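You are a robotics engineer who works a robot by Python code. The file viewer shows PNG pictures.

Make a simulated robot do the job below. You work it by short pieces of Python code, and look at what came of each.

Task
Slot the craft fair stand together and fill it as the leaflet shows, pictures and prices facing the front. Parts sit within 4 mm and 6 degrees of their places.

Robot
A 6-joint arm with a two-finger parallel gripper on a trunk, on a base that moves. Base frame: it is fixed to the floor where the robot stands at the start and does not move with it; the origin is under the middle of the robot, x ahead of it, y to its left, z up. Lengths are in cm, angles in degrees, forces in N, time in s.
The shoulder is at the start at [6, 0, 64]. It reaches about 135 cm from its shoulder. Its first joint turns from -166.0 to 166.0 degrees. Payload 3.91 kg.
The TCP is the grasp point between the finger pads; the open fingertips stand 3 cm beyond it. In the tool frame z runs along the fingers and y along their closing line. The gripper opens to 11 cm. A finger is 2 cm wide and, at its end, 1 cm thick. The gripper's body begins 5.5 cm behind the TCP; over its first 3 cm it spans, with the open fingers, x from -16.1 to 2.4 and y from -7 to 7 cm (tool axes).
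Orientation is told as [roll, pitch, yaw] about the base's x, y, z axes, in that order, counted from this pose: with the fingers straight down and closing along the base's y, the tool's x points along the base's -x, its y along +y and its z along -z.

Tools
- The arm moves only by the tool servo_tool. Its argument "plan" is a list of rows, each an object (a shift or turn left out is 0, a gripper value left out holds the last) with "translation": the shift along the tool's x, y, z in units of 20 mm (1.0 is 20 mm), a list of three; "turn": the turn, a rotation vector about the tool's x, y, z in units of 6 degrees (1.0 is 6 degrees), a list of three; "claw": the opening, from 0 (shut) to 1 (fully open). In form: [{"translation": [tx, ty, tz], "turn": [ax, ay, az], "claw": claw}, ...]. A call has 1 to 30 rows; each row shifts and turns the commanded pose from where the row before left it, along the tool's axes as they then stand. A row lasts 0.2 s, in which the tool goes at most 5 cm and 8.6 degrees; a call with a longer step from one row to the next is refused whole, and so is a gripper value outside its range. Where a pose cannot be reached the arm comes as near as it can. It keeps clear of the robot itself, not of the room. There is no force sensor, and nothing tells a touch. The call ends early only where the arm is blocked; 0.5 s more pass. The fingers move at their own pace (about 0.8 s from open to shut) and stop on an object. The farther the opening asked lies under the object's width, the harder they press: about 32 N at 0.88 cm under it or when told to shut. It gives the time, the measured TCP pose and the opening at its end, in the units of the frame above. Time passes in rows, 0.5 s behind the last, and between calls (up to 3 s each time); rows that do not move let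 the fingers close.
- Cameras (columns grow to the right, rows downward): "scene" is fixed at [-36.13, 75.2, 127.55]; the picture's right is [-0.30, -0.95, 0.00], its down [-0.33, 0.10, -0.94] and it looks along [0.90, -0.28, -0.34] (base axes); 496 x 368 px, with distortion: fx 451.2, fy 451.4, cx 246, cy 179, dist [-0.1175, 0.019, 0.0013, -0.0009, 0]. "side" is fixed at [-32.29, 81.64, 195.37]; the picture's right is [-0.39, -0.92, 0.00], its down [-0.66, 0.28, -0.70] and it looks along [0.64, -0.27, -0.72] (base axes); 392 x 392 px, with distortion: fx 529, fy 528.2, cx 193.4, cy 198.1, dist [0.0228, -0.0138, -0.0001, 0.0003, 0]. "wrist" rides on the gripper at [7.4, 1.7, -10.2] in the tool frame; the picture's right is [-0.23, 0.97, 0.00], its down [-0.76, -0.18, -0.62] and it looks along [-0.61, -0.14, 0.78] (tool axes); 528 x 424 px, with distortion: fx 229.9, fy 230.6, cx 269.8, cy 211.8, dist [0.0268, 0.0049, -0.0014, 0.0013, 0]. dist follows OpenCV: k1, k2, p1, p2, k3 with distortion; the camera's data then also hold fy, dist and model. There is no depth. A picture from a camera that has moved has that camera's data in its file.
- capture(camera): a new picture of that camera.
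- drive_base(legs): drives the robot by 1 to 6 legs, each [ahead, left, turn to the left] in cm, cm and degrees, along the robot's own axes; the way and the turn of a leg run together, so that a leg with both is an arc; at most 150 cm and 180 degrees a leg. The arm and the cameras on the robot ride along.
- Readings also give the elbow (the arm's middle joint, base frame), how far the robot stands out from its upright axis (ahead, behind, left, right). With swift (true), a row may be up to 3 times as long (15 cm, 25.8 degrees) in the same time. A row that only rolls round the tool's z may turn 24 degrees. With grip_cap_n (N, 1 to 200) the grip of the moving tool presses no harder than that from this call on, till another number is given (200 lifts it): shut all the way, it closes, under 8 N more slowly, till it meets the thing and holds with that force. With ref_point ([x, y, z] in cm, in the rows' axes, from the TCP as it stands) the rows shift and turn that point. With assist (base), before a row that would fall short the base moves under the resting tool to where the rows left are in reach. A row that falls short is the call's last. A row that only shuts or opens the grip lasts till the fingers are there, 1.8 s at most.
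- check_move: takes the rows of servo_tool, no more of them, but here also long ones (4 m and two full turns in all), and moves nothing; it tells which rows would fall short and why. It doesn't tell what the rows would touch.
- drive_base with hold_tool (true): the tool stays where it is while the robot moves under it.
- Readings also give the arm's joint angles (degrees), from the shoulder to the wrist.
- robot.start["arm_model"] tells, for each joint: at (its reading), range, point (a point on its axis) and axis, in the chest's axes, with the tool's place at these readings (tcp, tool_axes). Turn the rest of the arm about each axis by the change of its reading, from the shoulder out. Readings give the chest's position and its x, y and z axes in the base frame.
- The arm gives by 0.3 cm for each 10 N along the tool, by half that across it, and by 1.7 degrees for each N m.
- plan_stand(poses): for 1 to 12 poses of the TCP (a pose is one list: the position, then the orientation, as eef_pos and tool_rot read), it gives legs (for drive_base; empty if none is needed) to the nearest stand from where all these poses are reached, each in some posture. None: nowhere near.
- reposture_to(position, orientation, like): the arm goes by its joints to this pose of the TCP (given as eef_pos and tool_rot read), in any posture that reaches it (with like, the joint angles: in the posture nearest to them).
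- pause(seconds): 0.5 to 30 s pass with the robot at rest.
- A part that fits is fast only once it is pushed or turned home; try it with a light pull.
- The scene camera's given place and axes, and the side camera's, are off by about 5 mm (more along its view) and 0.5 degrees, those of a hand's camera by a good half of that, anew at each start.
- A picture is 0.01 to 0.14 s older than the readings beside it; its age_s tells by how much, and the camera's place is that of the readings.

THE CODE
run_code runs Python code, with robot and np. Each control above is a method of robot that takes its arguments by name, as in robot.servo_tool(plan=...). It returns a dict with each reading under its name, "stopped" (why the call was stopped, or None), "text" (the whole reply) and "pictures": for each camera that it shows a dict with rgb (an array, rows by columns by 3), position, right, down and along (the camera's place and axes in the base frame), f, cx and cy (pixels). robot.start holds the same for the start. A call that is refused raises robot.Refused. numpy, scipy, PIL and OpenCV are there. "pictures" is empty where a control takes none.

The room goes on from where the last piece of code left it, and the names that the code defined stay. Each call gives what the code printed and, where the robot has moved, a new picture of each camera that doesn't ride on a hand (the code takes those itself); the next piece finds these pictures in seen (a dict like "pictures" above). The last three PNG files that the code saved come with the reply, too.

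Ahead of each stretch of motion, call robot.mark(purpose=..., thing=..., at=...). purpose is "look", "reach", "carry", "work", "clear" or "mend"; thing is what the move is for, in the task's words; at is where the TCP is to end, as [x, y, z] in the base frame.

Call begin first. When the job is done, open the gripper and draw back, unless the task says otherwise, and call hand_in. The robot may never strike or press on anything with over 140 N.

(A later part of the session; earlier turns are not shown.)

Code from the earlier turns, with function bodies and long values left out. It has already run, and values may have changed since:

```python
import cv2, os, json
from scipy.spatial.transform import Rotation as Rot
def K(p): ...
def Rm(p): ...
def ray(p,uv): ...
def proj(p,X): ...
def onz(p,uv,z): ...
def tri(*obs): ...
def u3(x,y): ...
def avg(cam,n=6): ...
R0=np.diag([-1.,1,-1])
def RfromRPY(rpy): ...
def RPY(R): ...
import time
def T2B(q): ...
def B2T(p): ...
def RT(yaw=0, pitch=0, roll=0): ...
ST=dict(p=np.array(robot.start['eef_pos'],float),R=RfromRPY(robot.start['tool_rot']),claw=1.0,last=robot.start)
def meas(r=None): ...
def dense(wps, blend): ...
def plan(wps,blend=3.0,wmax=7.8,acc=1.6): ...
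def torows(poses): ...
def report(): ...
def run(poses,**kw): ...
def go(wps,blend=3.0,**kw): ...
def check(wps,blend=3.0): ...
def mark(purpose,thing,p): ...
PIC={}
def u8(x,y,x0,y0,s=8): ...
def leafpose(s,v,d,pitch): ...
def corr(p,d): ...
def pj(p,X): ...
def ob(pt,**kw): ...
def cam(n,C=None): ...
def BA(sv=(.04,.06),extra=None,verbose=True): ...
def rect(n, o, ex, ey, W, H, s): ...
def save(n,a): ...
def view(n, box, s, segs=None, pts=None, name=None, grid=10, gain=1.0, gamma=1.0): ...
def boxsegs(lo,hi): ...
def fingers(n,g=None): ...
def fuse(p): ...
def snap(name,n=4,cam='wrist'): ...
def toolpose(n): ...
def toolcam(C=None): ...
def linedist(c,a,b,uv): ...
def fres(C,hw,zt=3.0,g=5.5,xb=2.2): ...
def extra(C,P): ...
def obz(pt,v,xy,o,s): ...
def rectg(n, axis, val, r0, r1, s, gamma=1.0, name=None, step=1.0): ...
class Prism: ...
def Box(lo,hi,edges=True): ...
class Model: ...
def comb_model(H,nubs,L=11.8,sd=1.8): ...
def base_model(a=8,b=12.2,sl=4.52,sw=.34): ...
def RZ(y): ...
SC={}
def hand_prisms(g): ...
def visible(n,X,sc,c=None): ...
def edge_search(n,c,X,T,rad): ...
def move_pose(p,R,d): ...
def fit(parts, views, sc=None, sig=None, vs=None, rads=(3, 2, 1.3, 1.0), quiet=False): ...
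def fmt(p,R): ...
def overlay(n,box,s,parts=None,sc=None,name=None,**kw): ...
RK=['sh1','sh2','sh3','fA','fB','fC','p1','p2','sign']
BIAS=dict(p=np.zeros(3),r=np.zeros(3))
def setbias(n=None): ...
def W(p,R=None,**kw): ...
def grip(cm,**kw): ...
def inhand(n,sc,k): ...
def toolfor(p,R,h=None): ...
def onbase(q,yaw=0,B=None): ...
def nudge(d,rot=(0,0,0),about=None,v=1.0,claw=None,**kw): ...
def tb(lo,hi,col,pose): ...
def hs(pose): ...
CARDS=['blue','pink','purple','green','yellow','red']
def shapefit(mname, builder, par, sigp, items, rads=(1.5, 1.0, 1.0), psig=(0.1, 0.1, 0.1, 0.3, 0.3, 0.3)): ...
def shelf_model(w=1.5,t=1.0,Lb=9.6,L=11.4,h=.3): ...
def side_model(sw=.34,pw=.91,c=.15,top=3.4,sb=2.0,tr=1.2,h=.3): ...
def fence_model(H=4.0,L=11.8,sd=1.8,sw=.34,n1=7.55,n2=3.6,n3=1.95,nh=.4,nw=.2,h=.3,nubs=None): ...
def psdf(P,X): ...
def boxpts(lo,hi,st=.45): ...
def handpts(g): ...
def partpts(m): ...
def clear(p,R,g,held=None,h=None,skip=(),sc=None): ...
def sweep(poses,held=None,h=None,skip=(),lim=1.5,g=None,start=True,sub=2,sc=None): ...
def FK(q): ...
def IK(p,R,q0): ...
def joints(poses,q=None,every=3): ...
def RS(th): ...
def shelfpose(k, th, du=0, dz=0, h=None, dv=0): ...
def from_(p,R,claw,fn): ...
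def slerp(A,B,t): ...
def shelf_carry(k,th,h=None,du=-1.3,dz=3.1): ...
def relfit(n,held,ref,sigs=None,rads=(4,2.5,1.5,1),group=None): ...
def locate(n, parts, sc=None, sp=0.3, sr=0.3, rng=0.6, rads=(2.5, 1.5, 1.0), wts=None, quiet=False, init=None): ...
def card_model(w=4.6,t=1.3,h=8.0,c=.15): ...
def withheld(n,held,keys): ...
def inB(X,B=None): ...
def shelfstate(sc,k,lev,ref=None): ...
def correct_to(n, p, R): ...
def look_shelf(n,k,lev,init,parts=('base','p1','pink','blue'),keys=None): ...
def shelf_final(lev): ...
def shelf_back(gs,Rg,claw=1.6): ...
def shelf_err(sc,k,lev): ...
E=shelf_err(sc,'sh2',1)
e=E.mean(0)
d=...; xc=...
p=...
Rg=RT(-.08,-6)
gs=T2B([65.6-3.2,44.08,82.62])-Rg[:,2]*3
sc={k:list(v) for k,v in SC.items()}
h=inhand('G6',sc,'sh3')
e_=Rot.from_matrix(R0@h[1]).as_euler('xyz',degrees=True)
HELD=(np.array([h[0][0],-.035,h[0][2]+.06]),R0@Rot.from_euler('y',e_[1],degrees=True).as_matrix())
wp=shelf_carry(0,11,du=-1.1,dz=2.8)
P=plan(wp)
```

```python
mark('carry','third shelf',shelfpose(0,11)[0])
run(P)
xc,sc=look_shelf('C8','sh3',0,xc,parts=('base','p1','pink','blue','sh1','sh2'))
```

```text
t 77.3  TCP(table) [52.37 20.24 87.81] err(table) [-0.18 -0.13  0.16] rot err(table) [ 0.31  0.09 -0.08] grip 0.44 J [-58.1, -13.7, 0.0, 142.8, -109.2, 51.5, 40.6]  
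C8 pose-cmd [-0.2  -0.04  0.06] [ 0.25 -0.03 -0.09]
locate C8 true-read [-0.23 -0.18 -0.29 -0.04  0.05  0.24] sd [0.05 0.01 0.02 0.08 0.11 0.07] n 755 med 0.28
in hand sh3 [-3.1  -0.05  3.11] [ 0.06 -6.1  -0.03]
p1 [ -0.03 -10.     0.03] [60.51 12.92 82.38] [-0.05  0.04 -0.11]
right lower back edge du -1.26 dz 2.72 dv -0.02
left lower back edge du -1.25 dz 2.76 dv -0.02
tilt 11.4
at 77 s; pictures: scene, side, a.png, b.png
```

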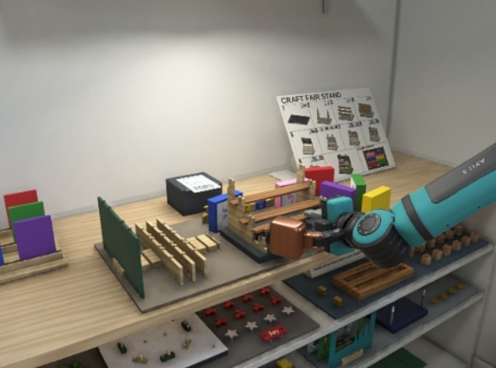

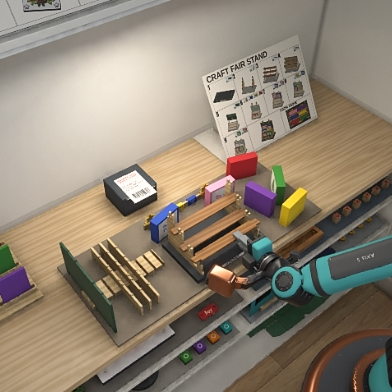

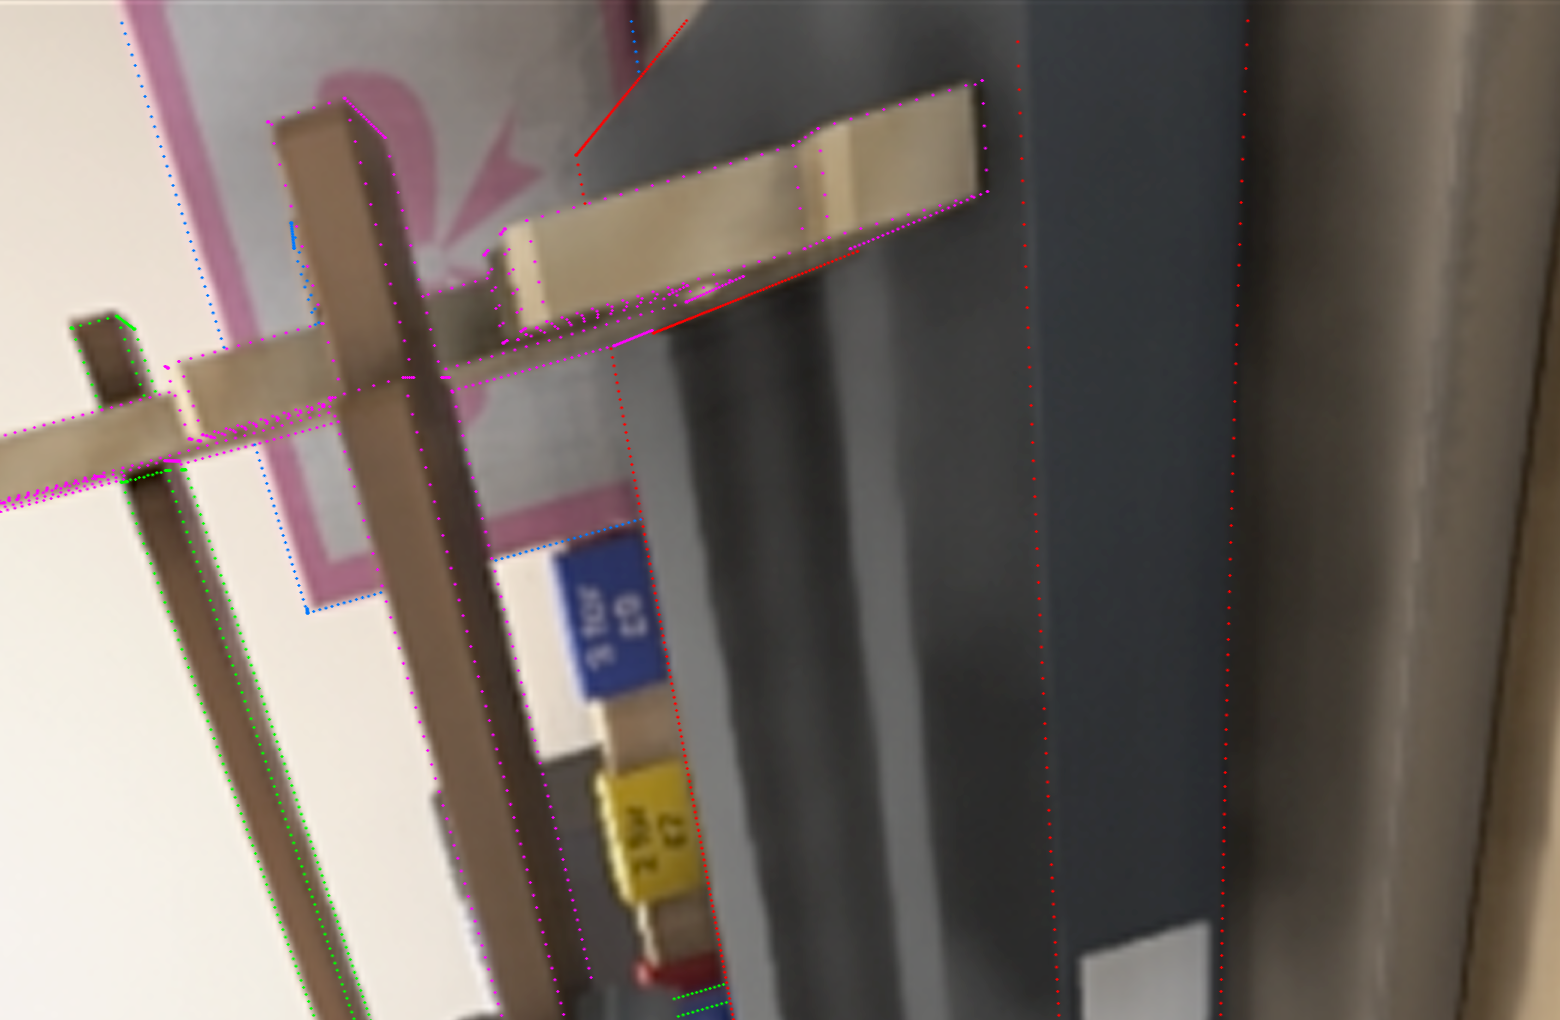

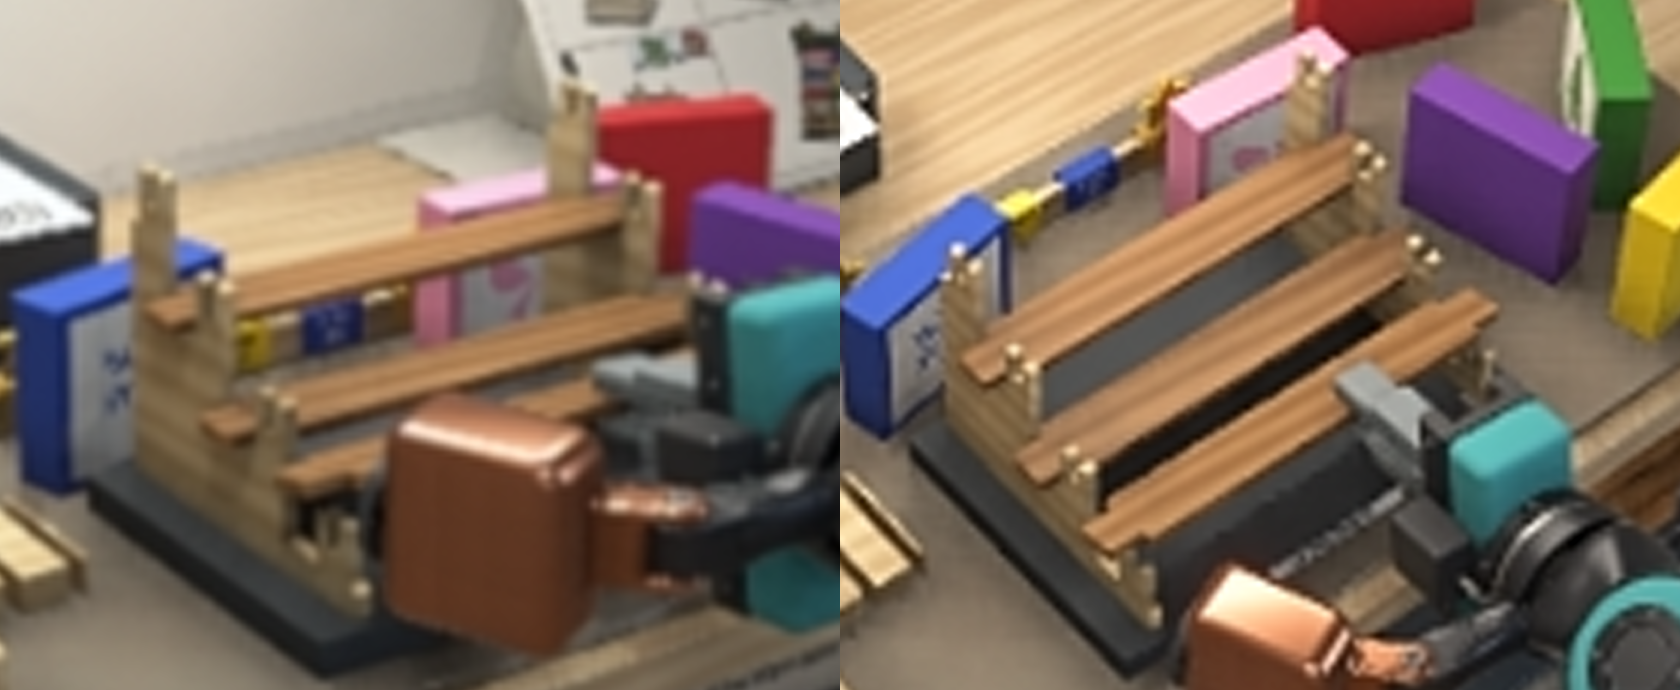

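```python
e=shelf_err(sc,'sh3',0).mean(0);p=ST['p'].copy();d=T2B(np.array([-.2,.02,2.08])-e)
go([dict(p=p+d+T2B([-.6,0,.45]),v=.7,b=.3),dict(p=p+d,v=.4)])
xc,sc=look_shelf('C9','sh3',0,xc,parts=('base','p1','pink','blue','sh1','sh2'))
E=shelf_err(sc,'sh3',0);e=E.mean(0)
if abs(e[1])<.15 and np.abs(E[:,0]+.18).max()<.13:
    p=ST['p'].copy();d=np.array([-.19,0,0.05])-e
    go([dict(p=p+T2B([d[0],d[1],-.15]),v=.4,b=.05),dict(p=p+T2B(d),v=.7)])
    xc,sc=look_shelf('C10','sh3',0,xc,parts=('base','p1','pink','blue','sh1','sh2'))
```

```text
t 78.3  TCP(table) [53.34 20.24 87.07] err(table) [-0.27 -0.18  0.08] rot err(table) [ 0.39 -0.12  0.13] grip 0.44 J [-56.9, -12.5, 0.0, 142.6, -111.1, 50.9, 42.4]  
C9 pose-cmd [-0.26 -0.13  0.17] [ 0.42 -0.13  0.15]
locate C9 true-read [-0.2  -0.19 -0.27  0.27  0.2   0.  ] sd [0.04 0.01 0.02 0.08 0.1  0.07] n 823 med 0.27
in hand sh3 [-3.1  -0.04  3.07] [ 0.08 -6.02  0.  ]
p1 [ -0.   -10.02   0.03] [60.54 12.9  82.38] [-0.23  0.21 -0.21]
right lower back edge du -0.24 dz 2.13 dv -0.08
left lower back edge du -0.23 dz 2.34 dv -0.08
tilt 11.4
t 79.7  TCP(table) [53.45 20.38 84.98] err(table) [-0.2  -0.12  0.17] rot err(table) [ 0.05 -0.38  0.04] grip 0.44 J [-57.0, -10.6, 0.0, 143.9, -113.5, 52.4, 46.1]  
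C10 pose-cmd [-0.21 -0.1   0.15] [ 0.11 -0.38 -0.02]
locate C10 true-read [-0.27 -0.24 -0.26  0.11  0.18  0.3 ] sd [0.04 0.01 0.01 0.07 0.09 0.06] n 917 med 0.30
in hand sh3 [-3.11 -0.06  3.1 ] [-0.16 -6.1  -0.07]
p1 [  0.03 -10.01   0.03] [60.57 12.91 82.38] [-0.09  0.17 -0.12]
right lower back edge du -0.19 dz 0.02 dv -0.01
left lower back edge du -0.22 dz 0.06 dv -0.01
tilt 11.2
at 80 s; pictures: scene, side, a.png, b.png
```

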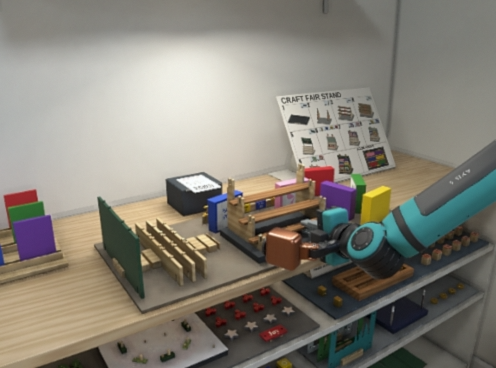

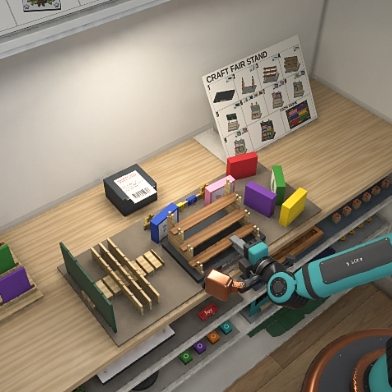

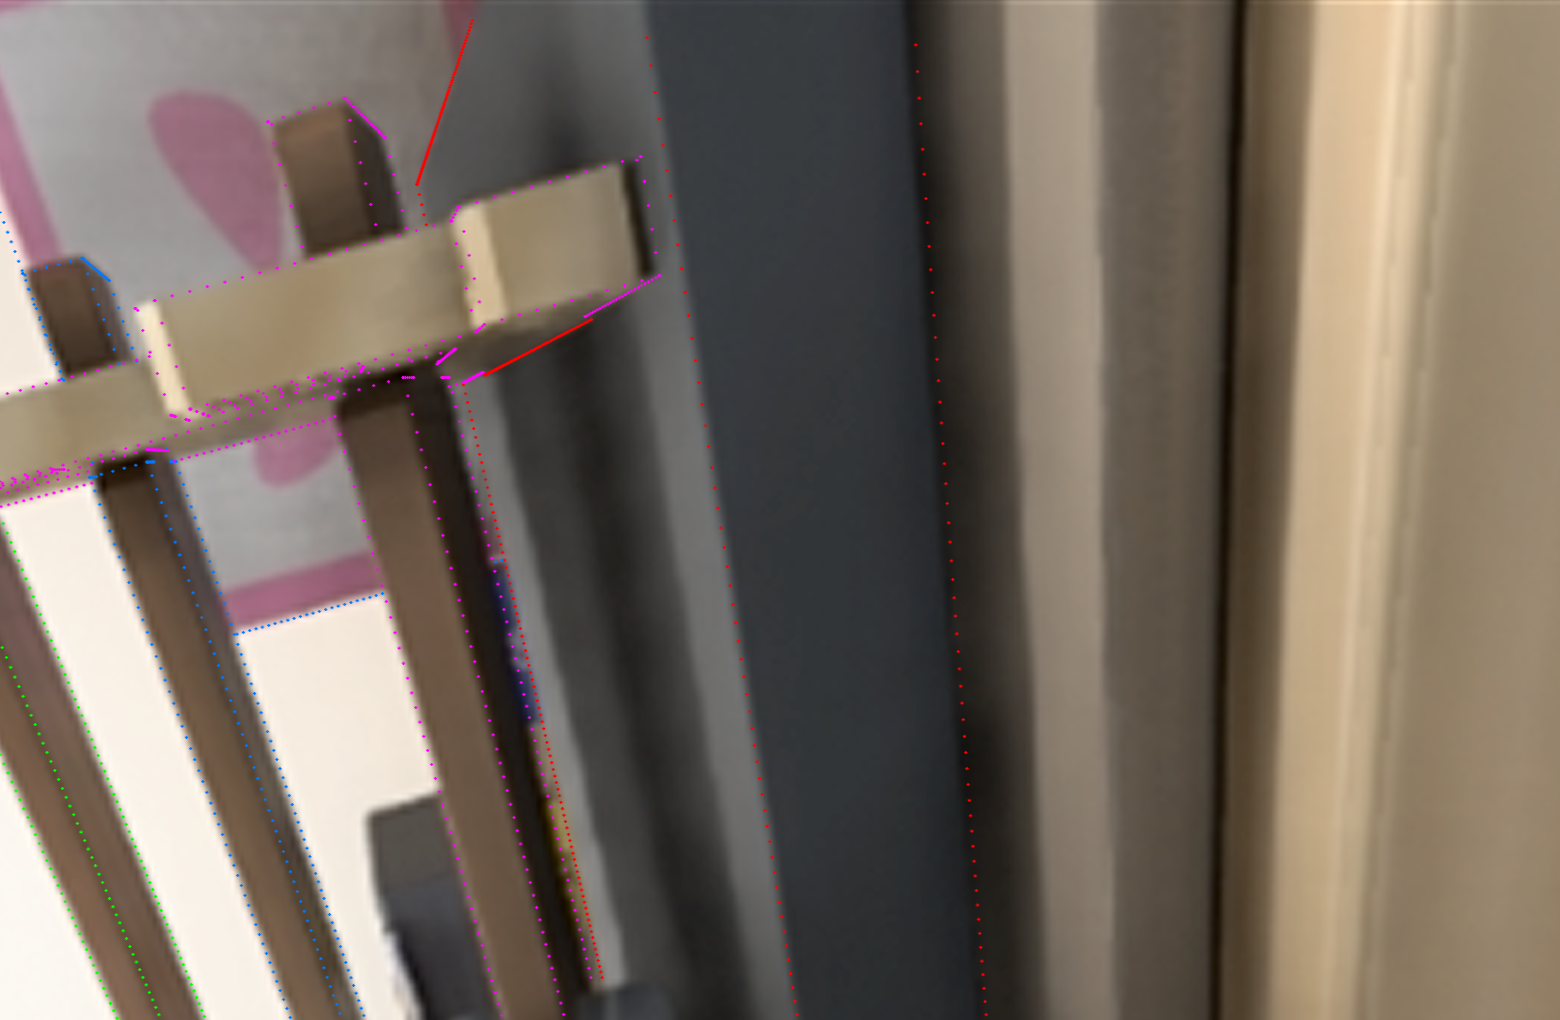

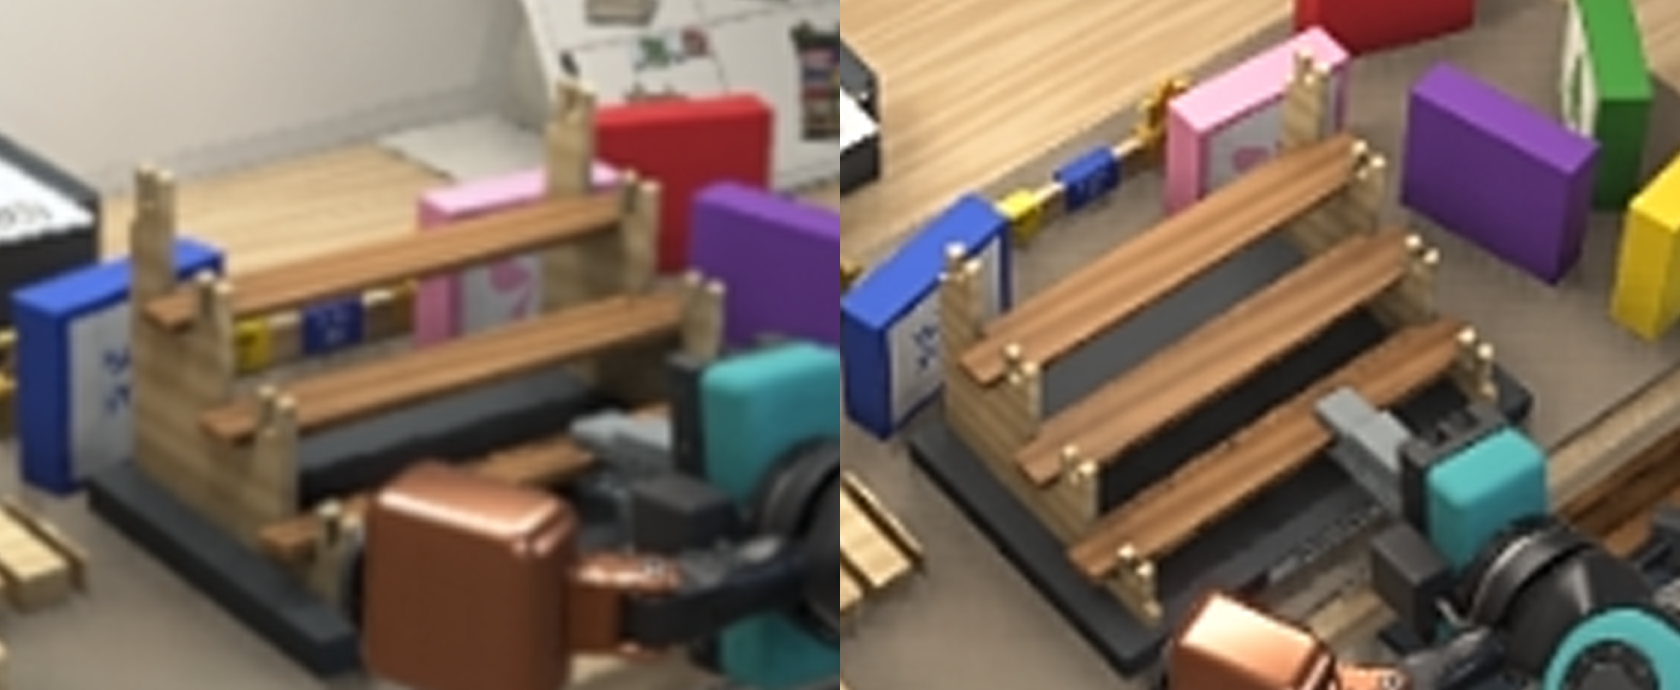

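```python
mark('clear','third shelf',meas()[0]+T2B([-2.5,0,.4]))
run([(ST['p']+T2B([-.08,0,.1]),ST['R'],1.2/11)]*2)
SC['sh3'][1:]=shelf_final(0)
snap('C11');sc={k:list(SC[k]) for k in ['base','p1','p2','sh1','sh2','sh3']+CARDS};locate('C11',['base','p1','pink','sh1','sh2'],sc,wts={'pink':.4,'blue':.4},init=xc,rng=.16)
save('a.png',np.hstack([view('C10',(180,0,310,200),6,grid=0,gamma=.7),overlay('C11',(180,0,310,200),6,sc=sc,grid=0,gamma=.7)]))
S_=PIC['S_']=avg('scene');D_=PIC['D_']=avg('side');save('b.png',np.hstack([view('S_',(205,150,345,265),6,grid=0),view('D_',(150,170,290,285),6,grid=0)]))
```

```text
t 80.2  TCP(table) [53.49 20.42 84.91] err(table) [-0.08 -0.08  0.  ] rot err(table) [ 0.07 -0.29  0.03] grip 1.19 J [-57.0, -10.6, 0.0, 143.8, -113.5, 52.3, 46.0]  
C11 pose-cmd [-0.04 -0.07  0.08] [ 0.08 -0.31  0.08]
locate C11 true-read [-0.19 -0.23 -0.26  0.07  0.13  0.25] sd [0.04 0.01 0.01 0.07 0.1  0.06] n 853 med 0.28
at 80 s; pictures: scene, side, a.png, b.png
```

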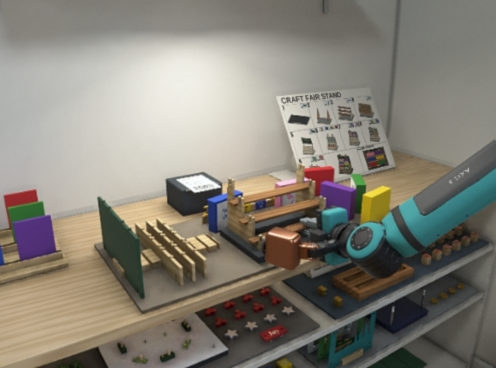

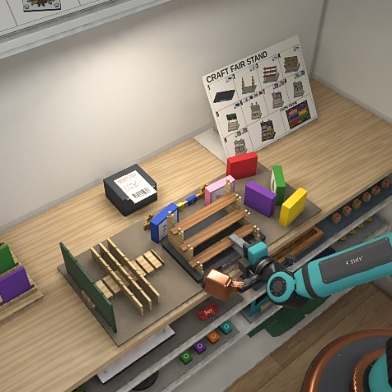

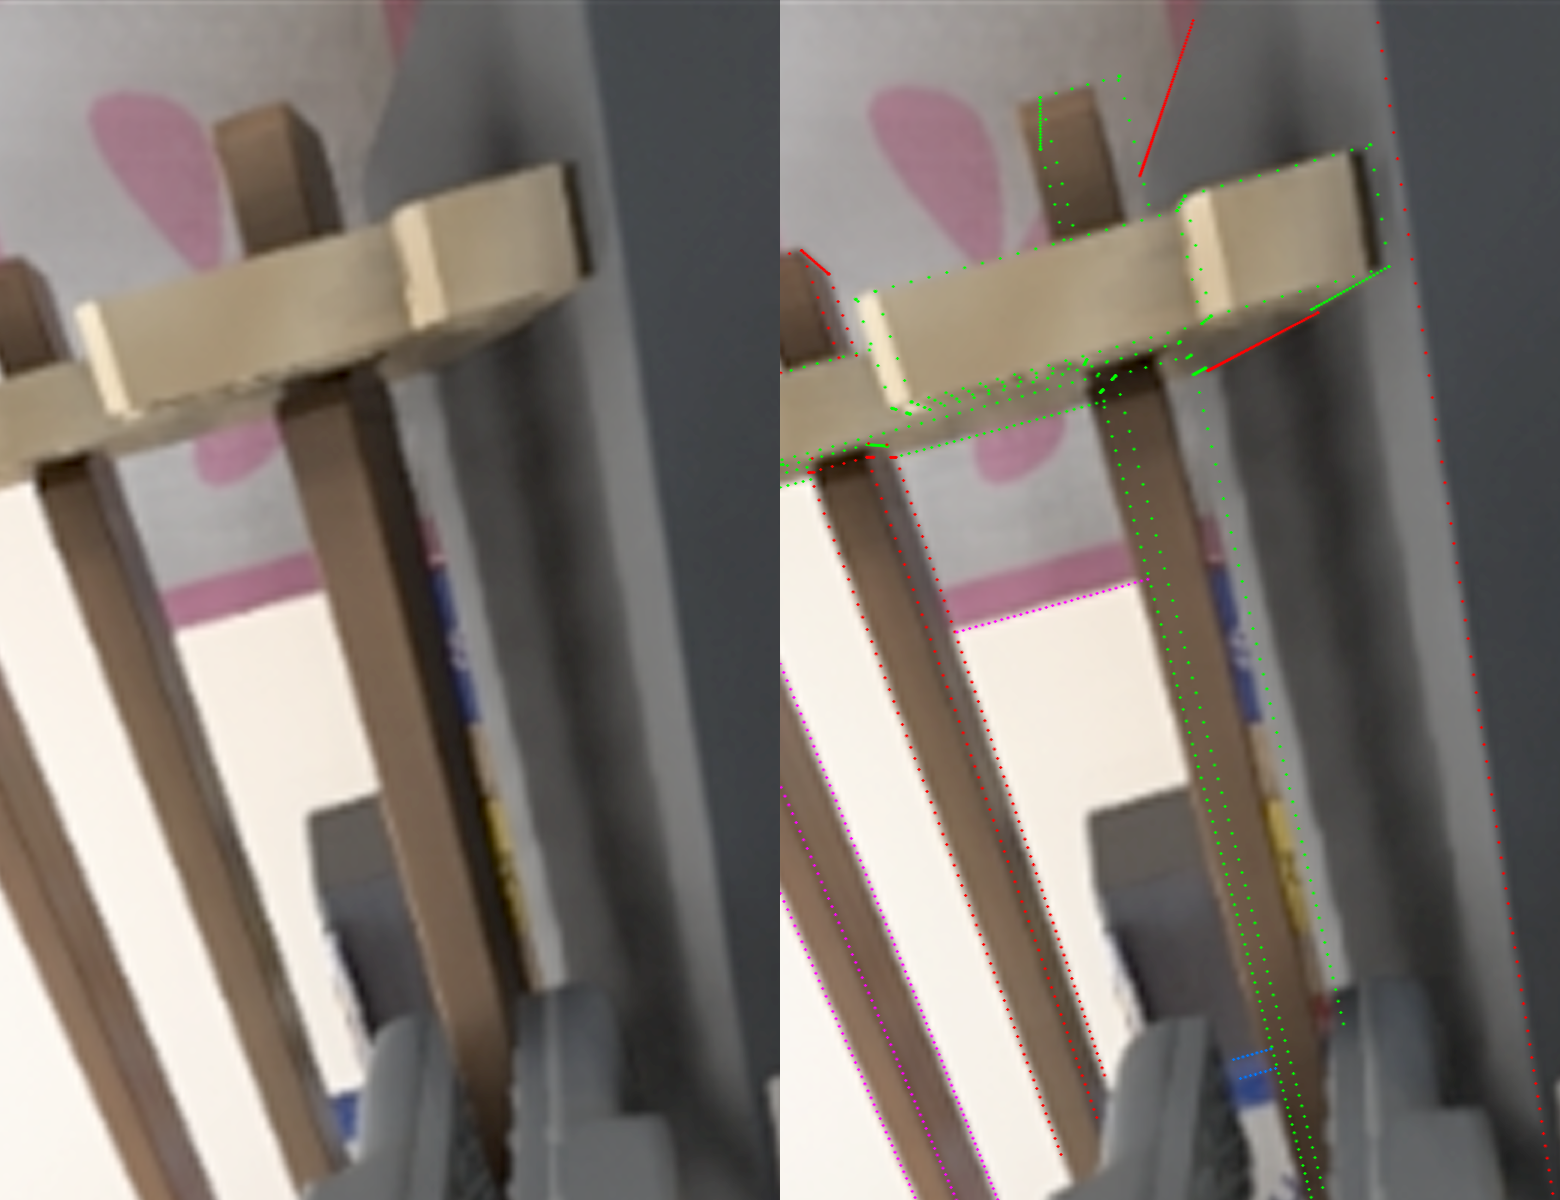

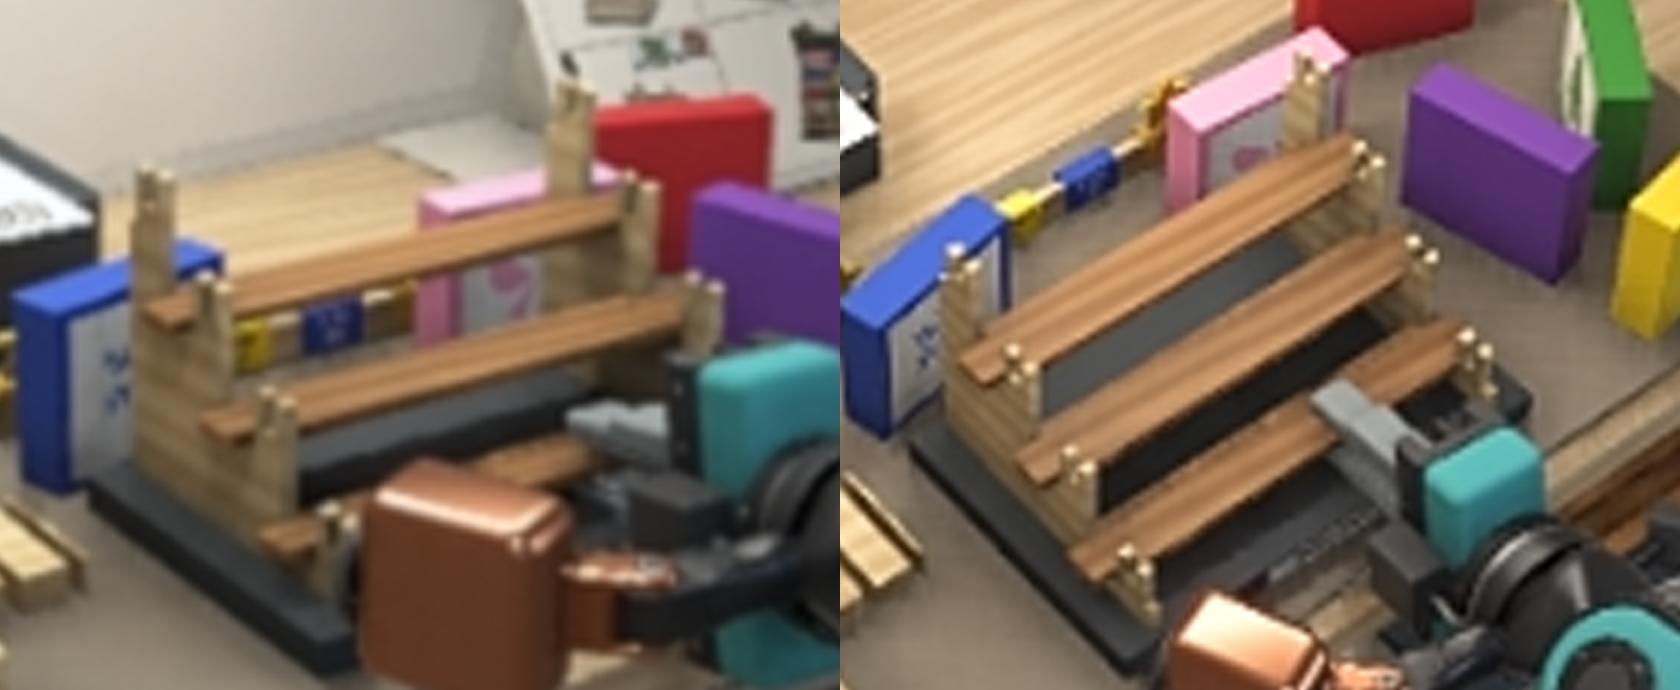

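```python
BIAS['p']=T2B([-.12,-.06,.25]);BIAS['r']=T2B(np.radians([.25,-.2,.05]))
gs=T2B([65.65-3.5,46.63,85.9]);Rg=RT(-.1)
p,R=ST['p'],ST['R']
wp=[dict(p=p+T2B([-2.0,.3,.38]),v=1.2,b=.5),dict(p=p+T2B([-4.2,4,4.5]),R=slerp(R,Rg,.1),b=2.5),dict(p=T2B([54,40,97]),R=slerp(R,Rg,.64),b=5,claw=1.5/11),W(gs+[0,0,6],Rg,b=2),W(gs+[0,0,3],v=3,b=0),W(gs,v=1.5)]
P=plan(wp);sweep(P);Q=joints(P);check(wp)
mark('reach','first fence',gs)
run(P);grip(0)
snap('G7');sc={k:list(v) for k,v in SC.items()}
fit(['fA','fB','fC'],['G7'],sc=sc,sig={k:[.15,.15,.05,.3,.1,.3] for k in RK},rads=(4,2.5,1.5,1))
h=inhand('G7',sc,'fA');HELD=(np.array([h[0][0],-.035,h[0][2]]),R0.copy())
overlay('G7',(0,0,400,280),4,sc=sc,parts=['sh3','sh2','p2','base','fB','fA'],name='a.png',grid=0)
PIC['S4']=avg('scene');PIC['D4']=avg('side')
save('b.png',np.hstack([overlay('S4',(215,160,355,275),6,parts=['p1','p2','base','sh1','sh2','sh3','purple'],grid=0),view('S4',(215,160,355,275),6,grid=0)]))
def shift(a,b,box):
    A=cv2.cvtColor(PIC[a]['rgb'],cv2.COLOR_RGB2GRAY).astype(np.float32);B=cv2.cvtColor(PIC[b]['rgb'],cv2.COLOR_RGB2GRAY).astype(np.float32)
    x0,y0,x1,y1=box;M=np.array([[1,0,x0],[0,1,y0]],np.float32);cc,M=cv2.findTransformECC(A[y0:y1,x0:x1].copy(),B,M,cv2.MOTION_TRANSLATION,(3,100,1e-5),None,1);return (M[:,2]-[x0,y0]).round(2),round(cc,3)
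for nm,bx in dict(leftpost=(224,174,238,192),rightpost=(294,160,307,174),yellow=(360,185,394,215),printer=(165,175,200,210),basecorner=(216,226,228,240)).items(): print(nm,shift('S3','S_',bx),shift('S3','S4',bx))
```

```text
20 rows; nearest: tip-sh3 -0.30@0.5, tip-fA 0.39@18.5, tip-fB 0.58@20, tip-base 0.73@0.5, tip-rack 0.74@20, fing-fB 0.79@20, fing-fA 0.85@20, fing-base 0.87@0.5
J min [ -68.  -13.    0.   89. -114.   52.   30.] max [-56.  16.   0. 144.  -0.  78.  46.] step [ 4.  2.  0.  5. 11.  3.  5.] end [-56.  16.   0.  93.  -0.  71.  41.]
20 rows
every row is in reach
t 84.5  TCP(table) [61.87 46.54 85.86] err(table) [-0.4  -0.15  0.21] rot err(table) [-0.15 -0.2   0.15] grip 1.49 J [-56.4, 15.5, 0.0, 93.2, -0.3, 71.3, 40.9]  
t 85.1  TCP(table) [61.98 46.59 85.81] err(table) [-0.29 -0.1   0.16] rot err(table) [ 0.35 -0.3   0.25] grip 0.54 J [-56.4, 15.4, 0.0, 93.3, 0.0, 70.9, 40.7]  
G7 pose-cmd [-0.28 -0.12  0.18] [ 0.37 -0.31  0.26]
fA [65.7  46.51 80.7 ] [-0.44 -0.06  0.23] d [ 0.1  -0.12 -0.    0.05  0.01  0.31] sd [0.01 0.03 0.04 0.29 0.1  0.14] {'G7': (143, 0.31)}
fB [65.75 49.18 80.62] [ 0.57  0.1  -0.1 ] d [ 0.09 -0.09 -0.03  0.49  0.   -0.08] sd [0.03 0.02 0.04 0.24 0.1  0.07] {'G7': (225, 0.35)}
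fC [65.74 51.72 80.68] [-0.43 -0.06 -0.  ] d [ 0.09 -0.11 -0.02 -0.25 -0.    0.05] sd [0.01 0.02 0.03 0.17 0.09 0.09] {'G7': (193, 0.26)}
in hand fA [-3.7  -0.08  5.13] [-0.56  0.05  0.12]
leftpost (array([-0.51, -0.1 ]), 0.973) (array([-0.43, -0.03]), 0.975)
rightpost (array([0.54, 4.56]), 0.602) (array([0.4 , 4.52]), 0.619)
Traceback (most recent call last):
  File "code53", line 18, in <module>
    for nm,bx in dict(leftpost=(224,174,238,192),rightpost=(294,160,307,174),yellow=(360,185,394,215),printer=(165,175,200,210),basecorner=(216,226,228,240)).items(): print(nm,shift('S3','S_',bx),shift('S3','S4',bx))
                                                                                                                                                                                ~~~~~^^^^^^^^^^^^^^
  File "code53", line 17, in shift
    x0,y0,x1,y1=box;M=np.array([[1,0,x0],[0,1,y0]],np.float32);cc,M=cv2.findTransformECC(A[y0:y1,x0:x1].copy(),B,M,cv2.MOTION_TRANSLATION,(3,100,1e-5),None,1);return (M[:,2]-[x0,y0]).round(2),round(cc,3)
                                                                    ~~~~~~~~~~~~~~~~~~~~^^^^^^^^^^^^^^^^^^^^^^^^^^^^^^^^^^^^^^^^^^^^^^^^^^^^^^^^^^^^^^^^^^^^^^
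cv2.error: OpenCV(4.12.0) /io/opencv/modules/video/src/ecc.cpp:589: error: (-7:Iterations do not converge) The algorithm stopped before its convergence. The correlation is going to be minimized. Images may be uncorrelated or non-overlapped in function 'findTransformECC'
at 85 s; pictures: scene, side, a.png, b.png
```

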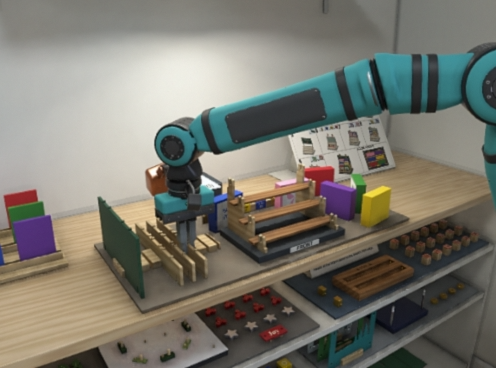

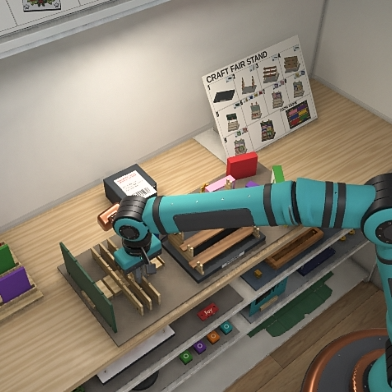

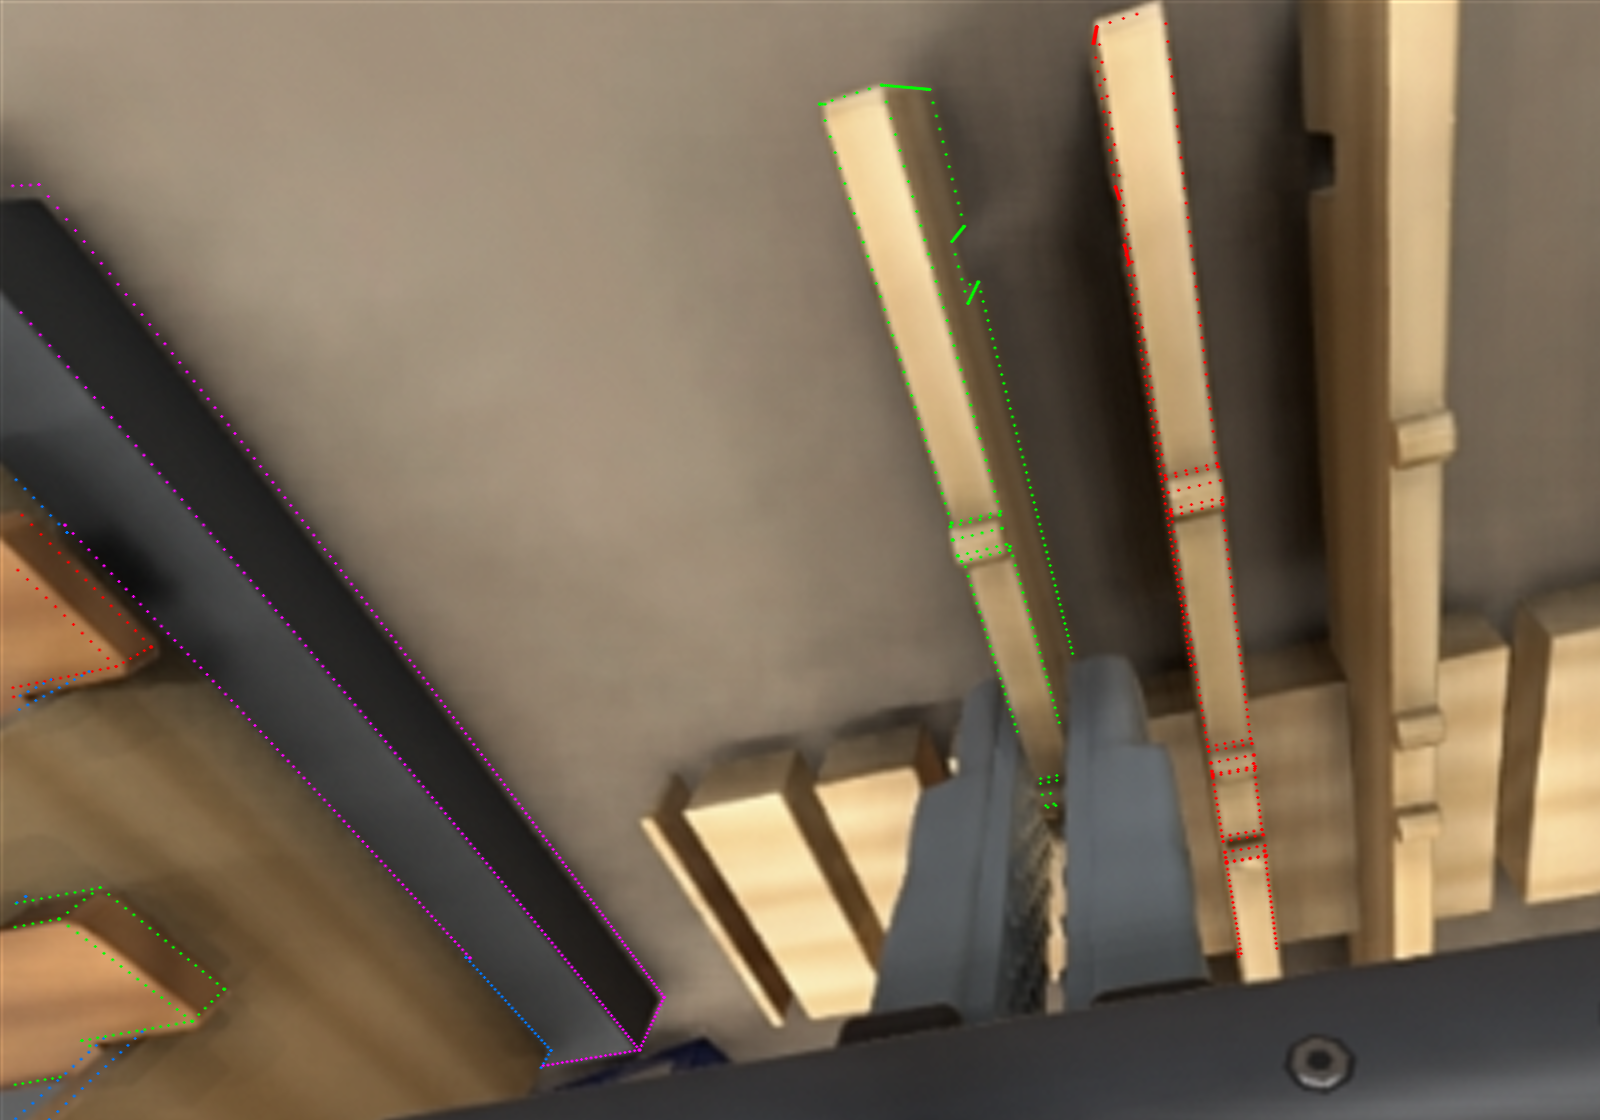

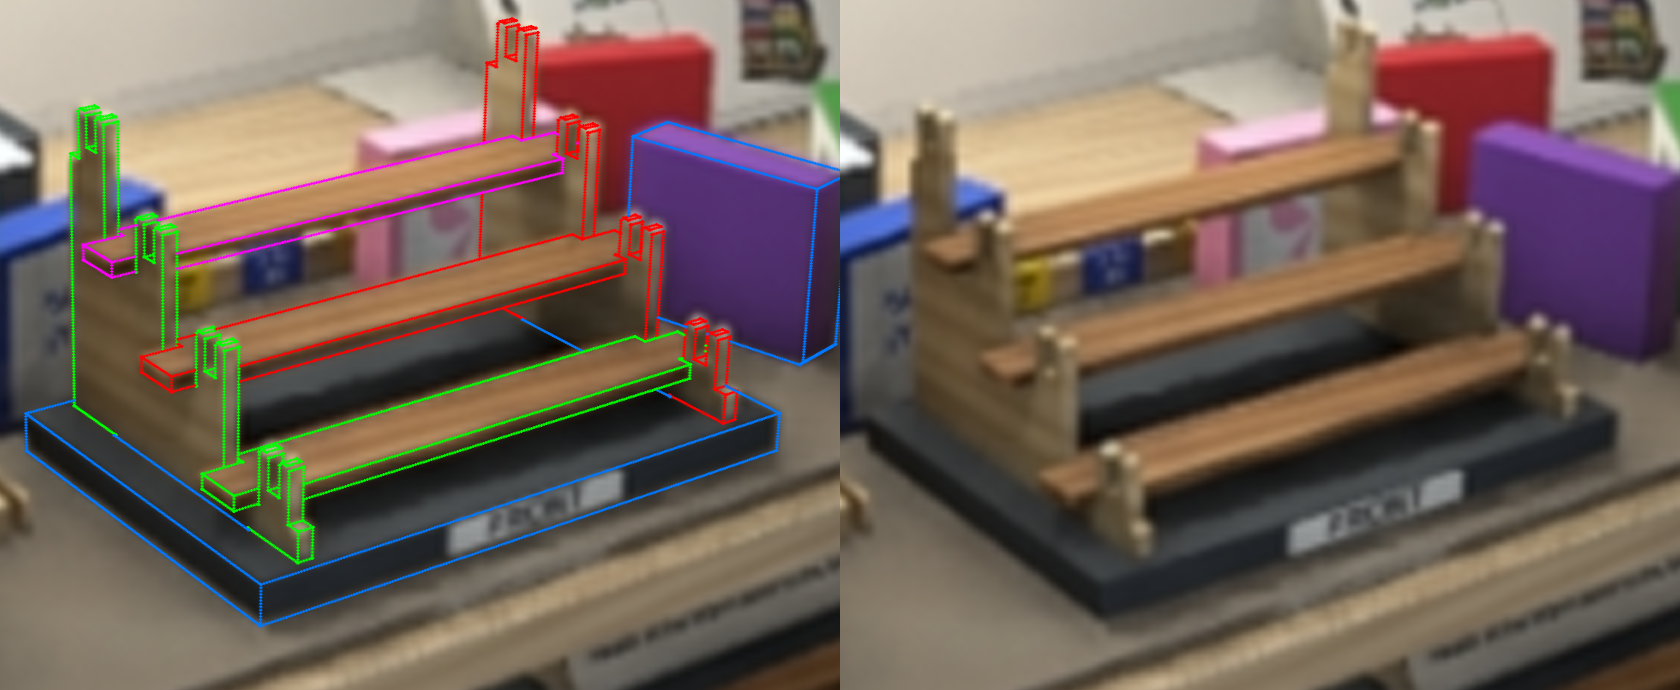

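```python
STAND=['base','p1','p2','sh1','sh2','sh3']
def move_stand(d,yaw=0):
    Q=Rot.from_euler('z',yaw,degrees=True).as_matrix();c_=SC['base'][1].copy()
    for k in STAND: SC[k][1]=c_+Q@(SC[k][1]-c_)+T2B(d);SC[k][2]=Q@SC[k][2]
xs=locate('G7',['base','p2','sh2','sh3'],rng=.32);xr=locate('G7',['fB','fC'],rng=.24)
for v in ('S3','S4'):
    sc={k:list(SC[k]) for k in SC};fit(['base','p2'],[v],sc=sc,sig={k:[.3,.3,.02,.02,.02,.5] for k in SC},rads=(2,1.3,1))
move_stand((.13,0,0))
def fence_pose(lev,dz=0): return onbase((-6+4*lev,0,.22+3*lev+dz),-90)
def carry_search(held,p,R,lift,g,us,vs,dzs,fr=(.5,.7),skip=('rack',),want=1.2,top=2.0,first=2.0):
    g0=ST['p'];best=None
    for u_ in us:
        for v_ in vs:
            for dz in dzs:
                for f_ in fr:
                    wp=[dict(p=g0+[0,0,first],v=2,b=.5),dict(p=g0+[0,0,lift],v=3.5,b=1.5),dict(p=T2B([u_,v_,p[2]+dz]),R=slerp(ST['R'],R,f_),b=5),W(p+[0,0,top],R,b=1.5),W(p,v=1.5)]
                    P=plan(wp);m=9
                    for q,Q,_ in P:
                        if np.linalg.norm((q-g0)[:2])<.3 or np.linalg.norm((q+BIAS['p']-p)[:2])<.3: continue
                        m=min(m,min(clear(q+BIAS['p'],Q,g,held,skip=skip).values()))
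                    s=(min(m,want),-len(P),m)
                    if best is None or s>best[0]: best=(s,wp,(u_,v_,dz,f_))
    print('best',best[0],best[2]);return best[1]
BIAS['p']=T2B([-.15,-.05,.25]);BIAS['r']=np.zeros(3)
pp,RR=toolfor(*fence_pose(2,2.6));print(B2T(pp))
t0=time.time();wp=carry_search('fA',pp,RR,6,.6,(54,57),(40,44),(2,4),fr=(.45,.65));print(time.time()-t0)
P=plan(wp);sweep(P,'fA',g=.6,skip=('rack',));Q=joints(P)
```

```text
locate G7 true-read [-0.27  0.09  0.23  0.38  0.25  0.48] sd [0.04 0.03 0.05 0.21 0.12 0.18] n 305 med 0.52
locate G7 true-read [-0.08  0.11 -0.01  0.14 -0.01  0.01] sd [0.02 0.01 0.03 0.13 0.18 0.06] n 371 med 0.25
base [60.6  22.91 82.35] [ 0.   -0.   -0.09] d [ 0.05 -0.01  0.    0.   -0.   -0.03] sd [0.14 0.13 0.02 0.02 0.02 0.45] {'S3': (513, 0.29)}
p2 [60.63 32.89 82.38] [-0.    0.   -0.05] d [ 0.05 -0.03  0.   -0.    0.    0.01] sd [0.14 0.1  0.02 0.02 0.02 0.38] {'S3': (390, 0.28)}
base [60.62 22.89 82.35] [ 0.    0.   -0.06] d [ 0.07 -0.03  0.    0.    0.   -0.  ] sd [0.14 0.13 0.02 0.02 0.02 0.44] {'S4': (502, 0.32)}
p2 [60.64 32.93 82.38] [-0.    0.   -0.03] d [ 0.06  0.01  0.   -0.    0.    0.03] sd [0.14 0.1  0.02 0.02 0.02 0.38] {'S4': (368, 0.36)}
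[62.72 26.62 96.3 ]
best (np.float64(0.260255307641295), -16, np.float64(0.260255307641295)) (57, 40, 4, 0.45)
4.635475397109985
16 rows; nearest: part-p2 -0.24@7.5, part-p1 0.02@16, part-table 0.73@0.5, part-sh1 1.00@16, tip-fB 1.02@0.5
J min [-56.   4.   0.  88.  -0.  71.  41.] max [-42.  16.   0.  97.   0.  83. 116.] step [2. 2. 0. 2. 0. 3. 7.] end [-42.   4.   0.  97.  -0.  79. 116.]
at 85 s; pictures: none, as the robot has not moved
```

```python
move_stand((-.04,0,0))
def carry_search(held,p,R,lift,g,us,vs,dzs,fr=(.5,.7),skip=('rack',),want=1.3,top=2.0,first=2.0,front=0):
    g0=ST['p'];best=None
    for u_ in us:
        for v_ in vs:
            for dz in dzs:
                for f_ in fr:
                    wp=[dict(p=g0+[0,0,first],v=2,b=.5),dict(p=g0+[0,0,lift],v=3.5,b=1.5),dict(p=T2B([u_,v_,p[2]+dz]),R=slerp(ST['R'],R,f_),b=5),W(p+T2B([-front,0,top]),R,b=1.2),W(p,v=1.5)]
                    P=plan(wp);m=9
                    for (q1,Q1,_),(q2,Q2,_) in zip(P[:-1],P[1:]):
                        for q,Q in ((q1,Q1),((q1+q2)/2,slerp(Q1,Q2,.5))):
                            if np.linalg.norm((q-g0)[:2])<.3 or np.linalg.norm(q+BIAS['p']-p)<top*.8: continue
                            m=min(m,min(clear(q+BIAS['p'],Q,g,held,skip=skip).values()))
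                        if best is not None and min(m,want)<best[0][0]: break
                    s=(round(min(float(m),want),2),-len(P),round(float(m),2))
                    if best is None or s>best[0]: best=(s,wp,(u_,v_,dz,f_))
    print('best',best[0],best[2]);return best[1]
pp,RR=toolfor(*fence_pose(2,3.55));print(B2T(pp))
wp=carry_search('fA',pp,RR,7,.6,(54,57,60),(38,43),(2,4,6),fr=(.3,.5,.7),front=.8)
P=plan(wp);sweep(P,'fA',g=.6,skip=('rack',));Q=joints(P)
```

```text
[62.68 26.62 97.25]
best (1.3, -16, 2.03) (60, 43, 6, 0.5)
16 rows; nearest: part-p2 0.37@16, part-p1 0.37@16, part-table 0.75@0.5, tip-fB 1.02@0.5
J min [-56.   4.   0.  84.  -0.  71.  41.] max [-42.  16.   0.  96.   0.  87. 117.] step [2. 1. 0. 3. 0. 3. 7.] end [-42.   4.   0.  96.  -0.  80. 116.]
at 85 s; pictures: none, as the robot has not moved
```

```python
def look_cross(n,k,tgt,init=None,rng=.4,box=(130,0,430,260),extra=(),hs=(.1,.1,.1,.3,.3,.3)):
    # locate the hand against the stand, fit the held part, and give its error at both joints
    snap(n);keys=[q for q in SC if q!=k]
    x=locate(n,STAND+list(extra),withheld(n,k,keys),init=init,rng=rng)
    sc=withheld(n,k,keys);fit([k],[n],sc=sc,sig={k:list(hs)},rads=(2.5,1.5,1),quiet=True);inhand(n,sc,k)
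    p,R=sc[k][1:];E=np.array([inB(p+R@[x_,0,0])-inB(tgt[0]+tgt[1]@[x_,0,0]) for x_ in (-10,10)])
    print('ends -x,+x',E[0],E[1],'rot',B2T(np.degrees(Rot.from_matrix(R@tgt[1].T).as_rotvec())))
    overlay(n,box,5,sc=sc,parts=STAND+[k],name='a.png',grid=0,gamma=.8)
    PIC['S_']=avg('scene');PIC['D_']=avg('side');save('b.png',np.hstack([view('S_',(205,140,345,265),6,grid=0),view('D_',(150,160,290,285),6,grid=0)]))
    return x,sc,E
mark('carry','first fence',toolfor(*fence_pose(2))[0])
run(P)
xf,sc,E=look_cross('E1','fA',fence_pose(2))
```

```text
t 88.8  TCP(table) [62.56 26.56 97.11] err(table) [-0.27 -0.11  0.11] rot err(table) [-0.2  -0.2   0.26] grip 0.54 J [-42.3, 3.7, 0.0, 96.3, -0.3, 79.8, 116.4]  
E1 pose-cmd [-0.23 -0.04  0.18] [-0.19 -0.22  0.28]
locate E1 true-read [ 0.3   0.09 -0.04  0.25 -0.02  0.22] sd [0.01 0.01 0.04 0.07 0.1  0.05] n 1007 med 0.24
in hand fA [-3.7  -0.03  5.1 ] [0.12 0.06 0.09]
ends -x,+x [0.18 0.1  3.49] [0.38 0.11 3.45] rot [ 0.12 -0.37  0.59]
at 89 s; pictures: scene, side, a.png, b.png
```

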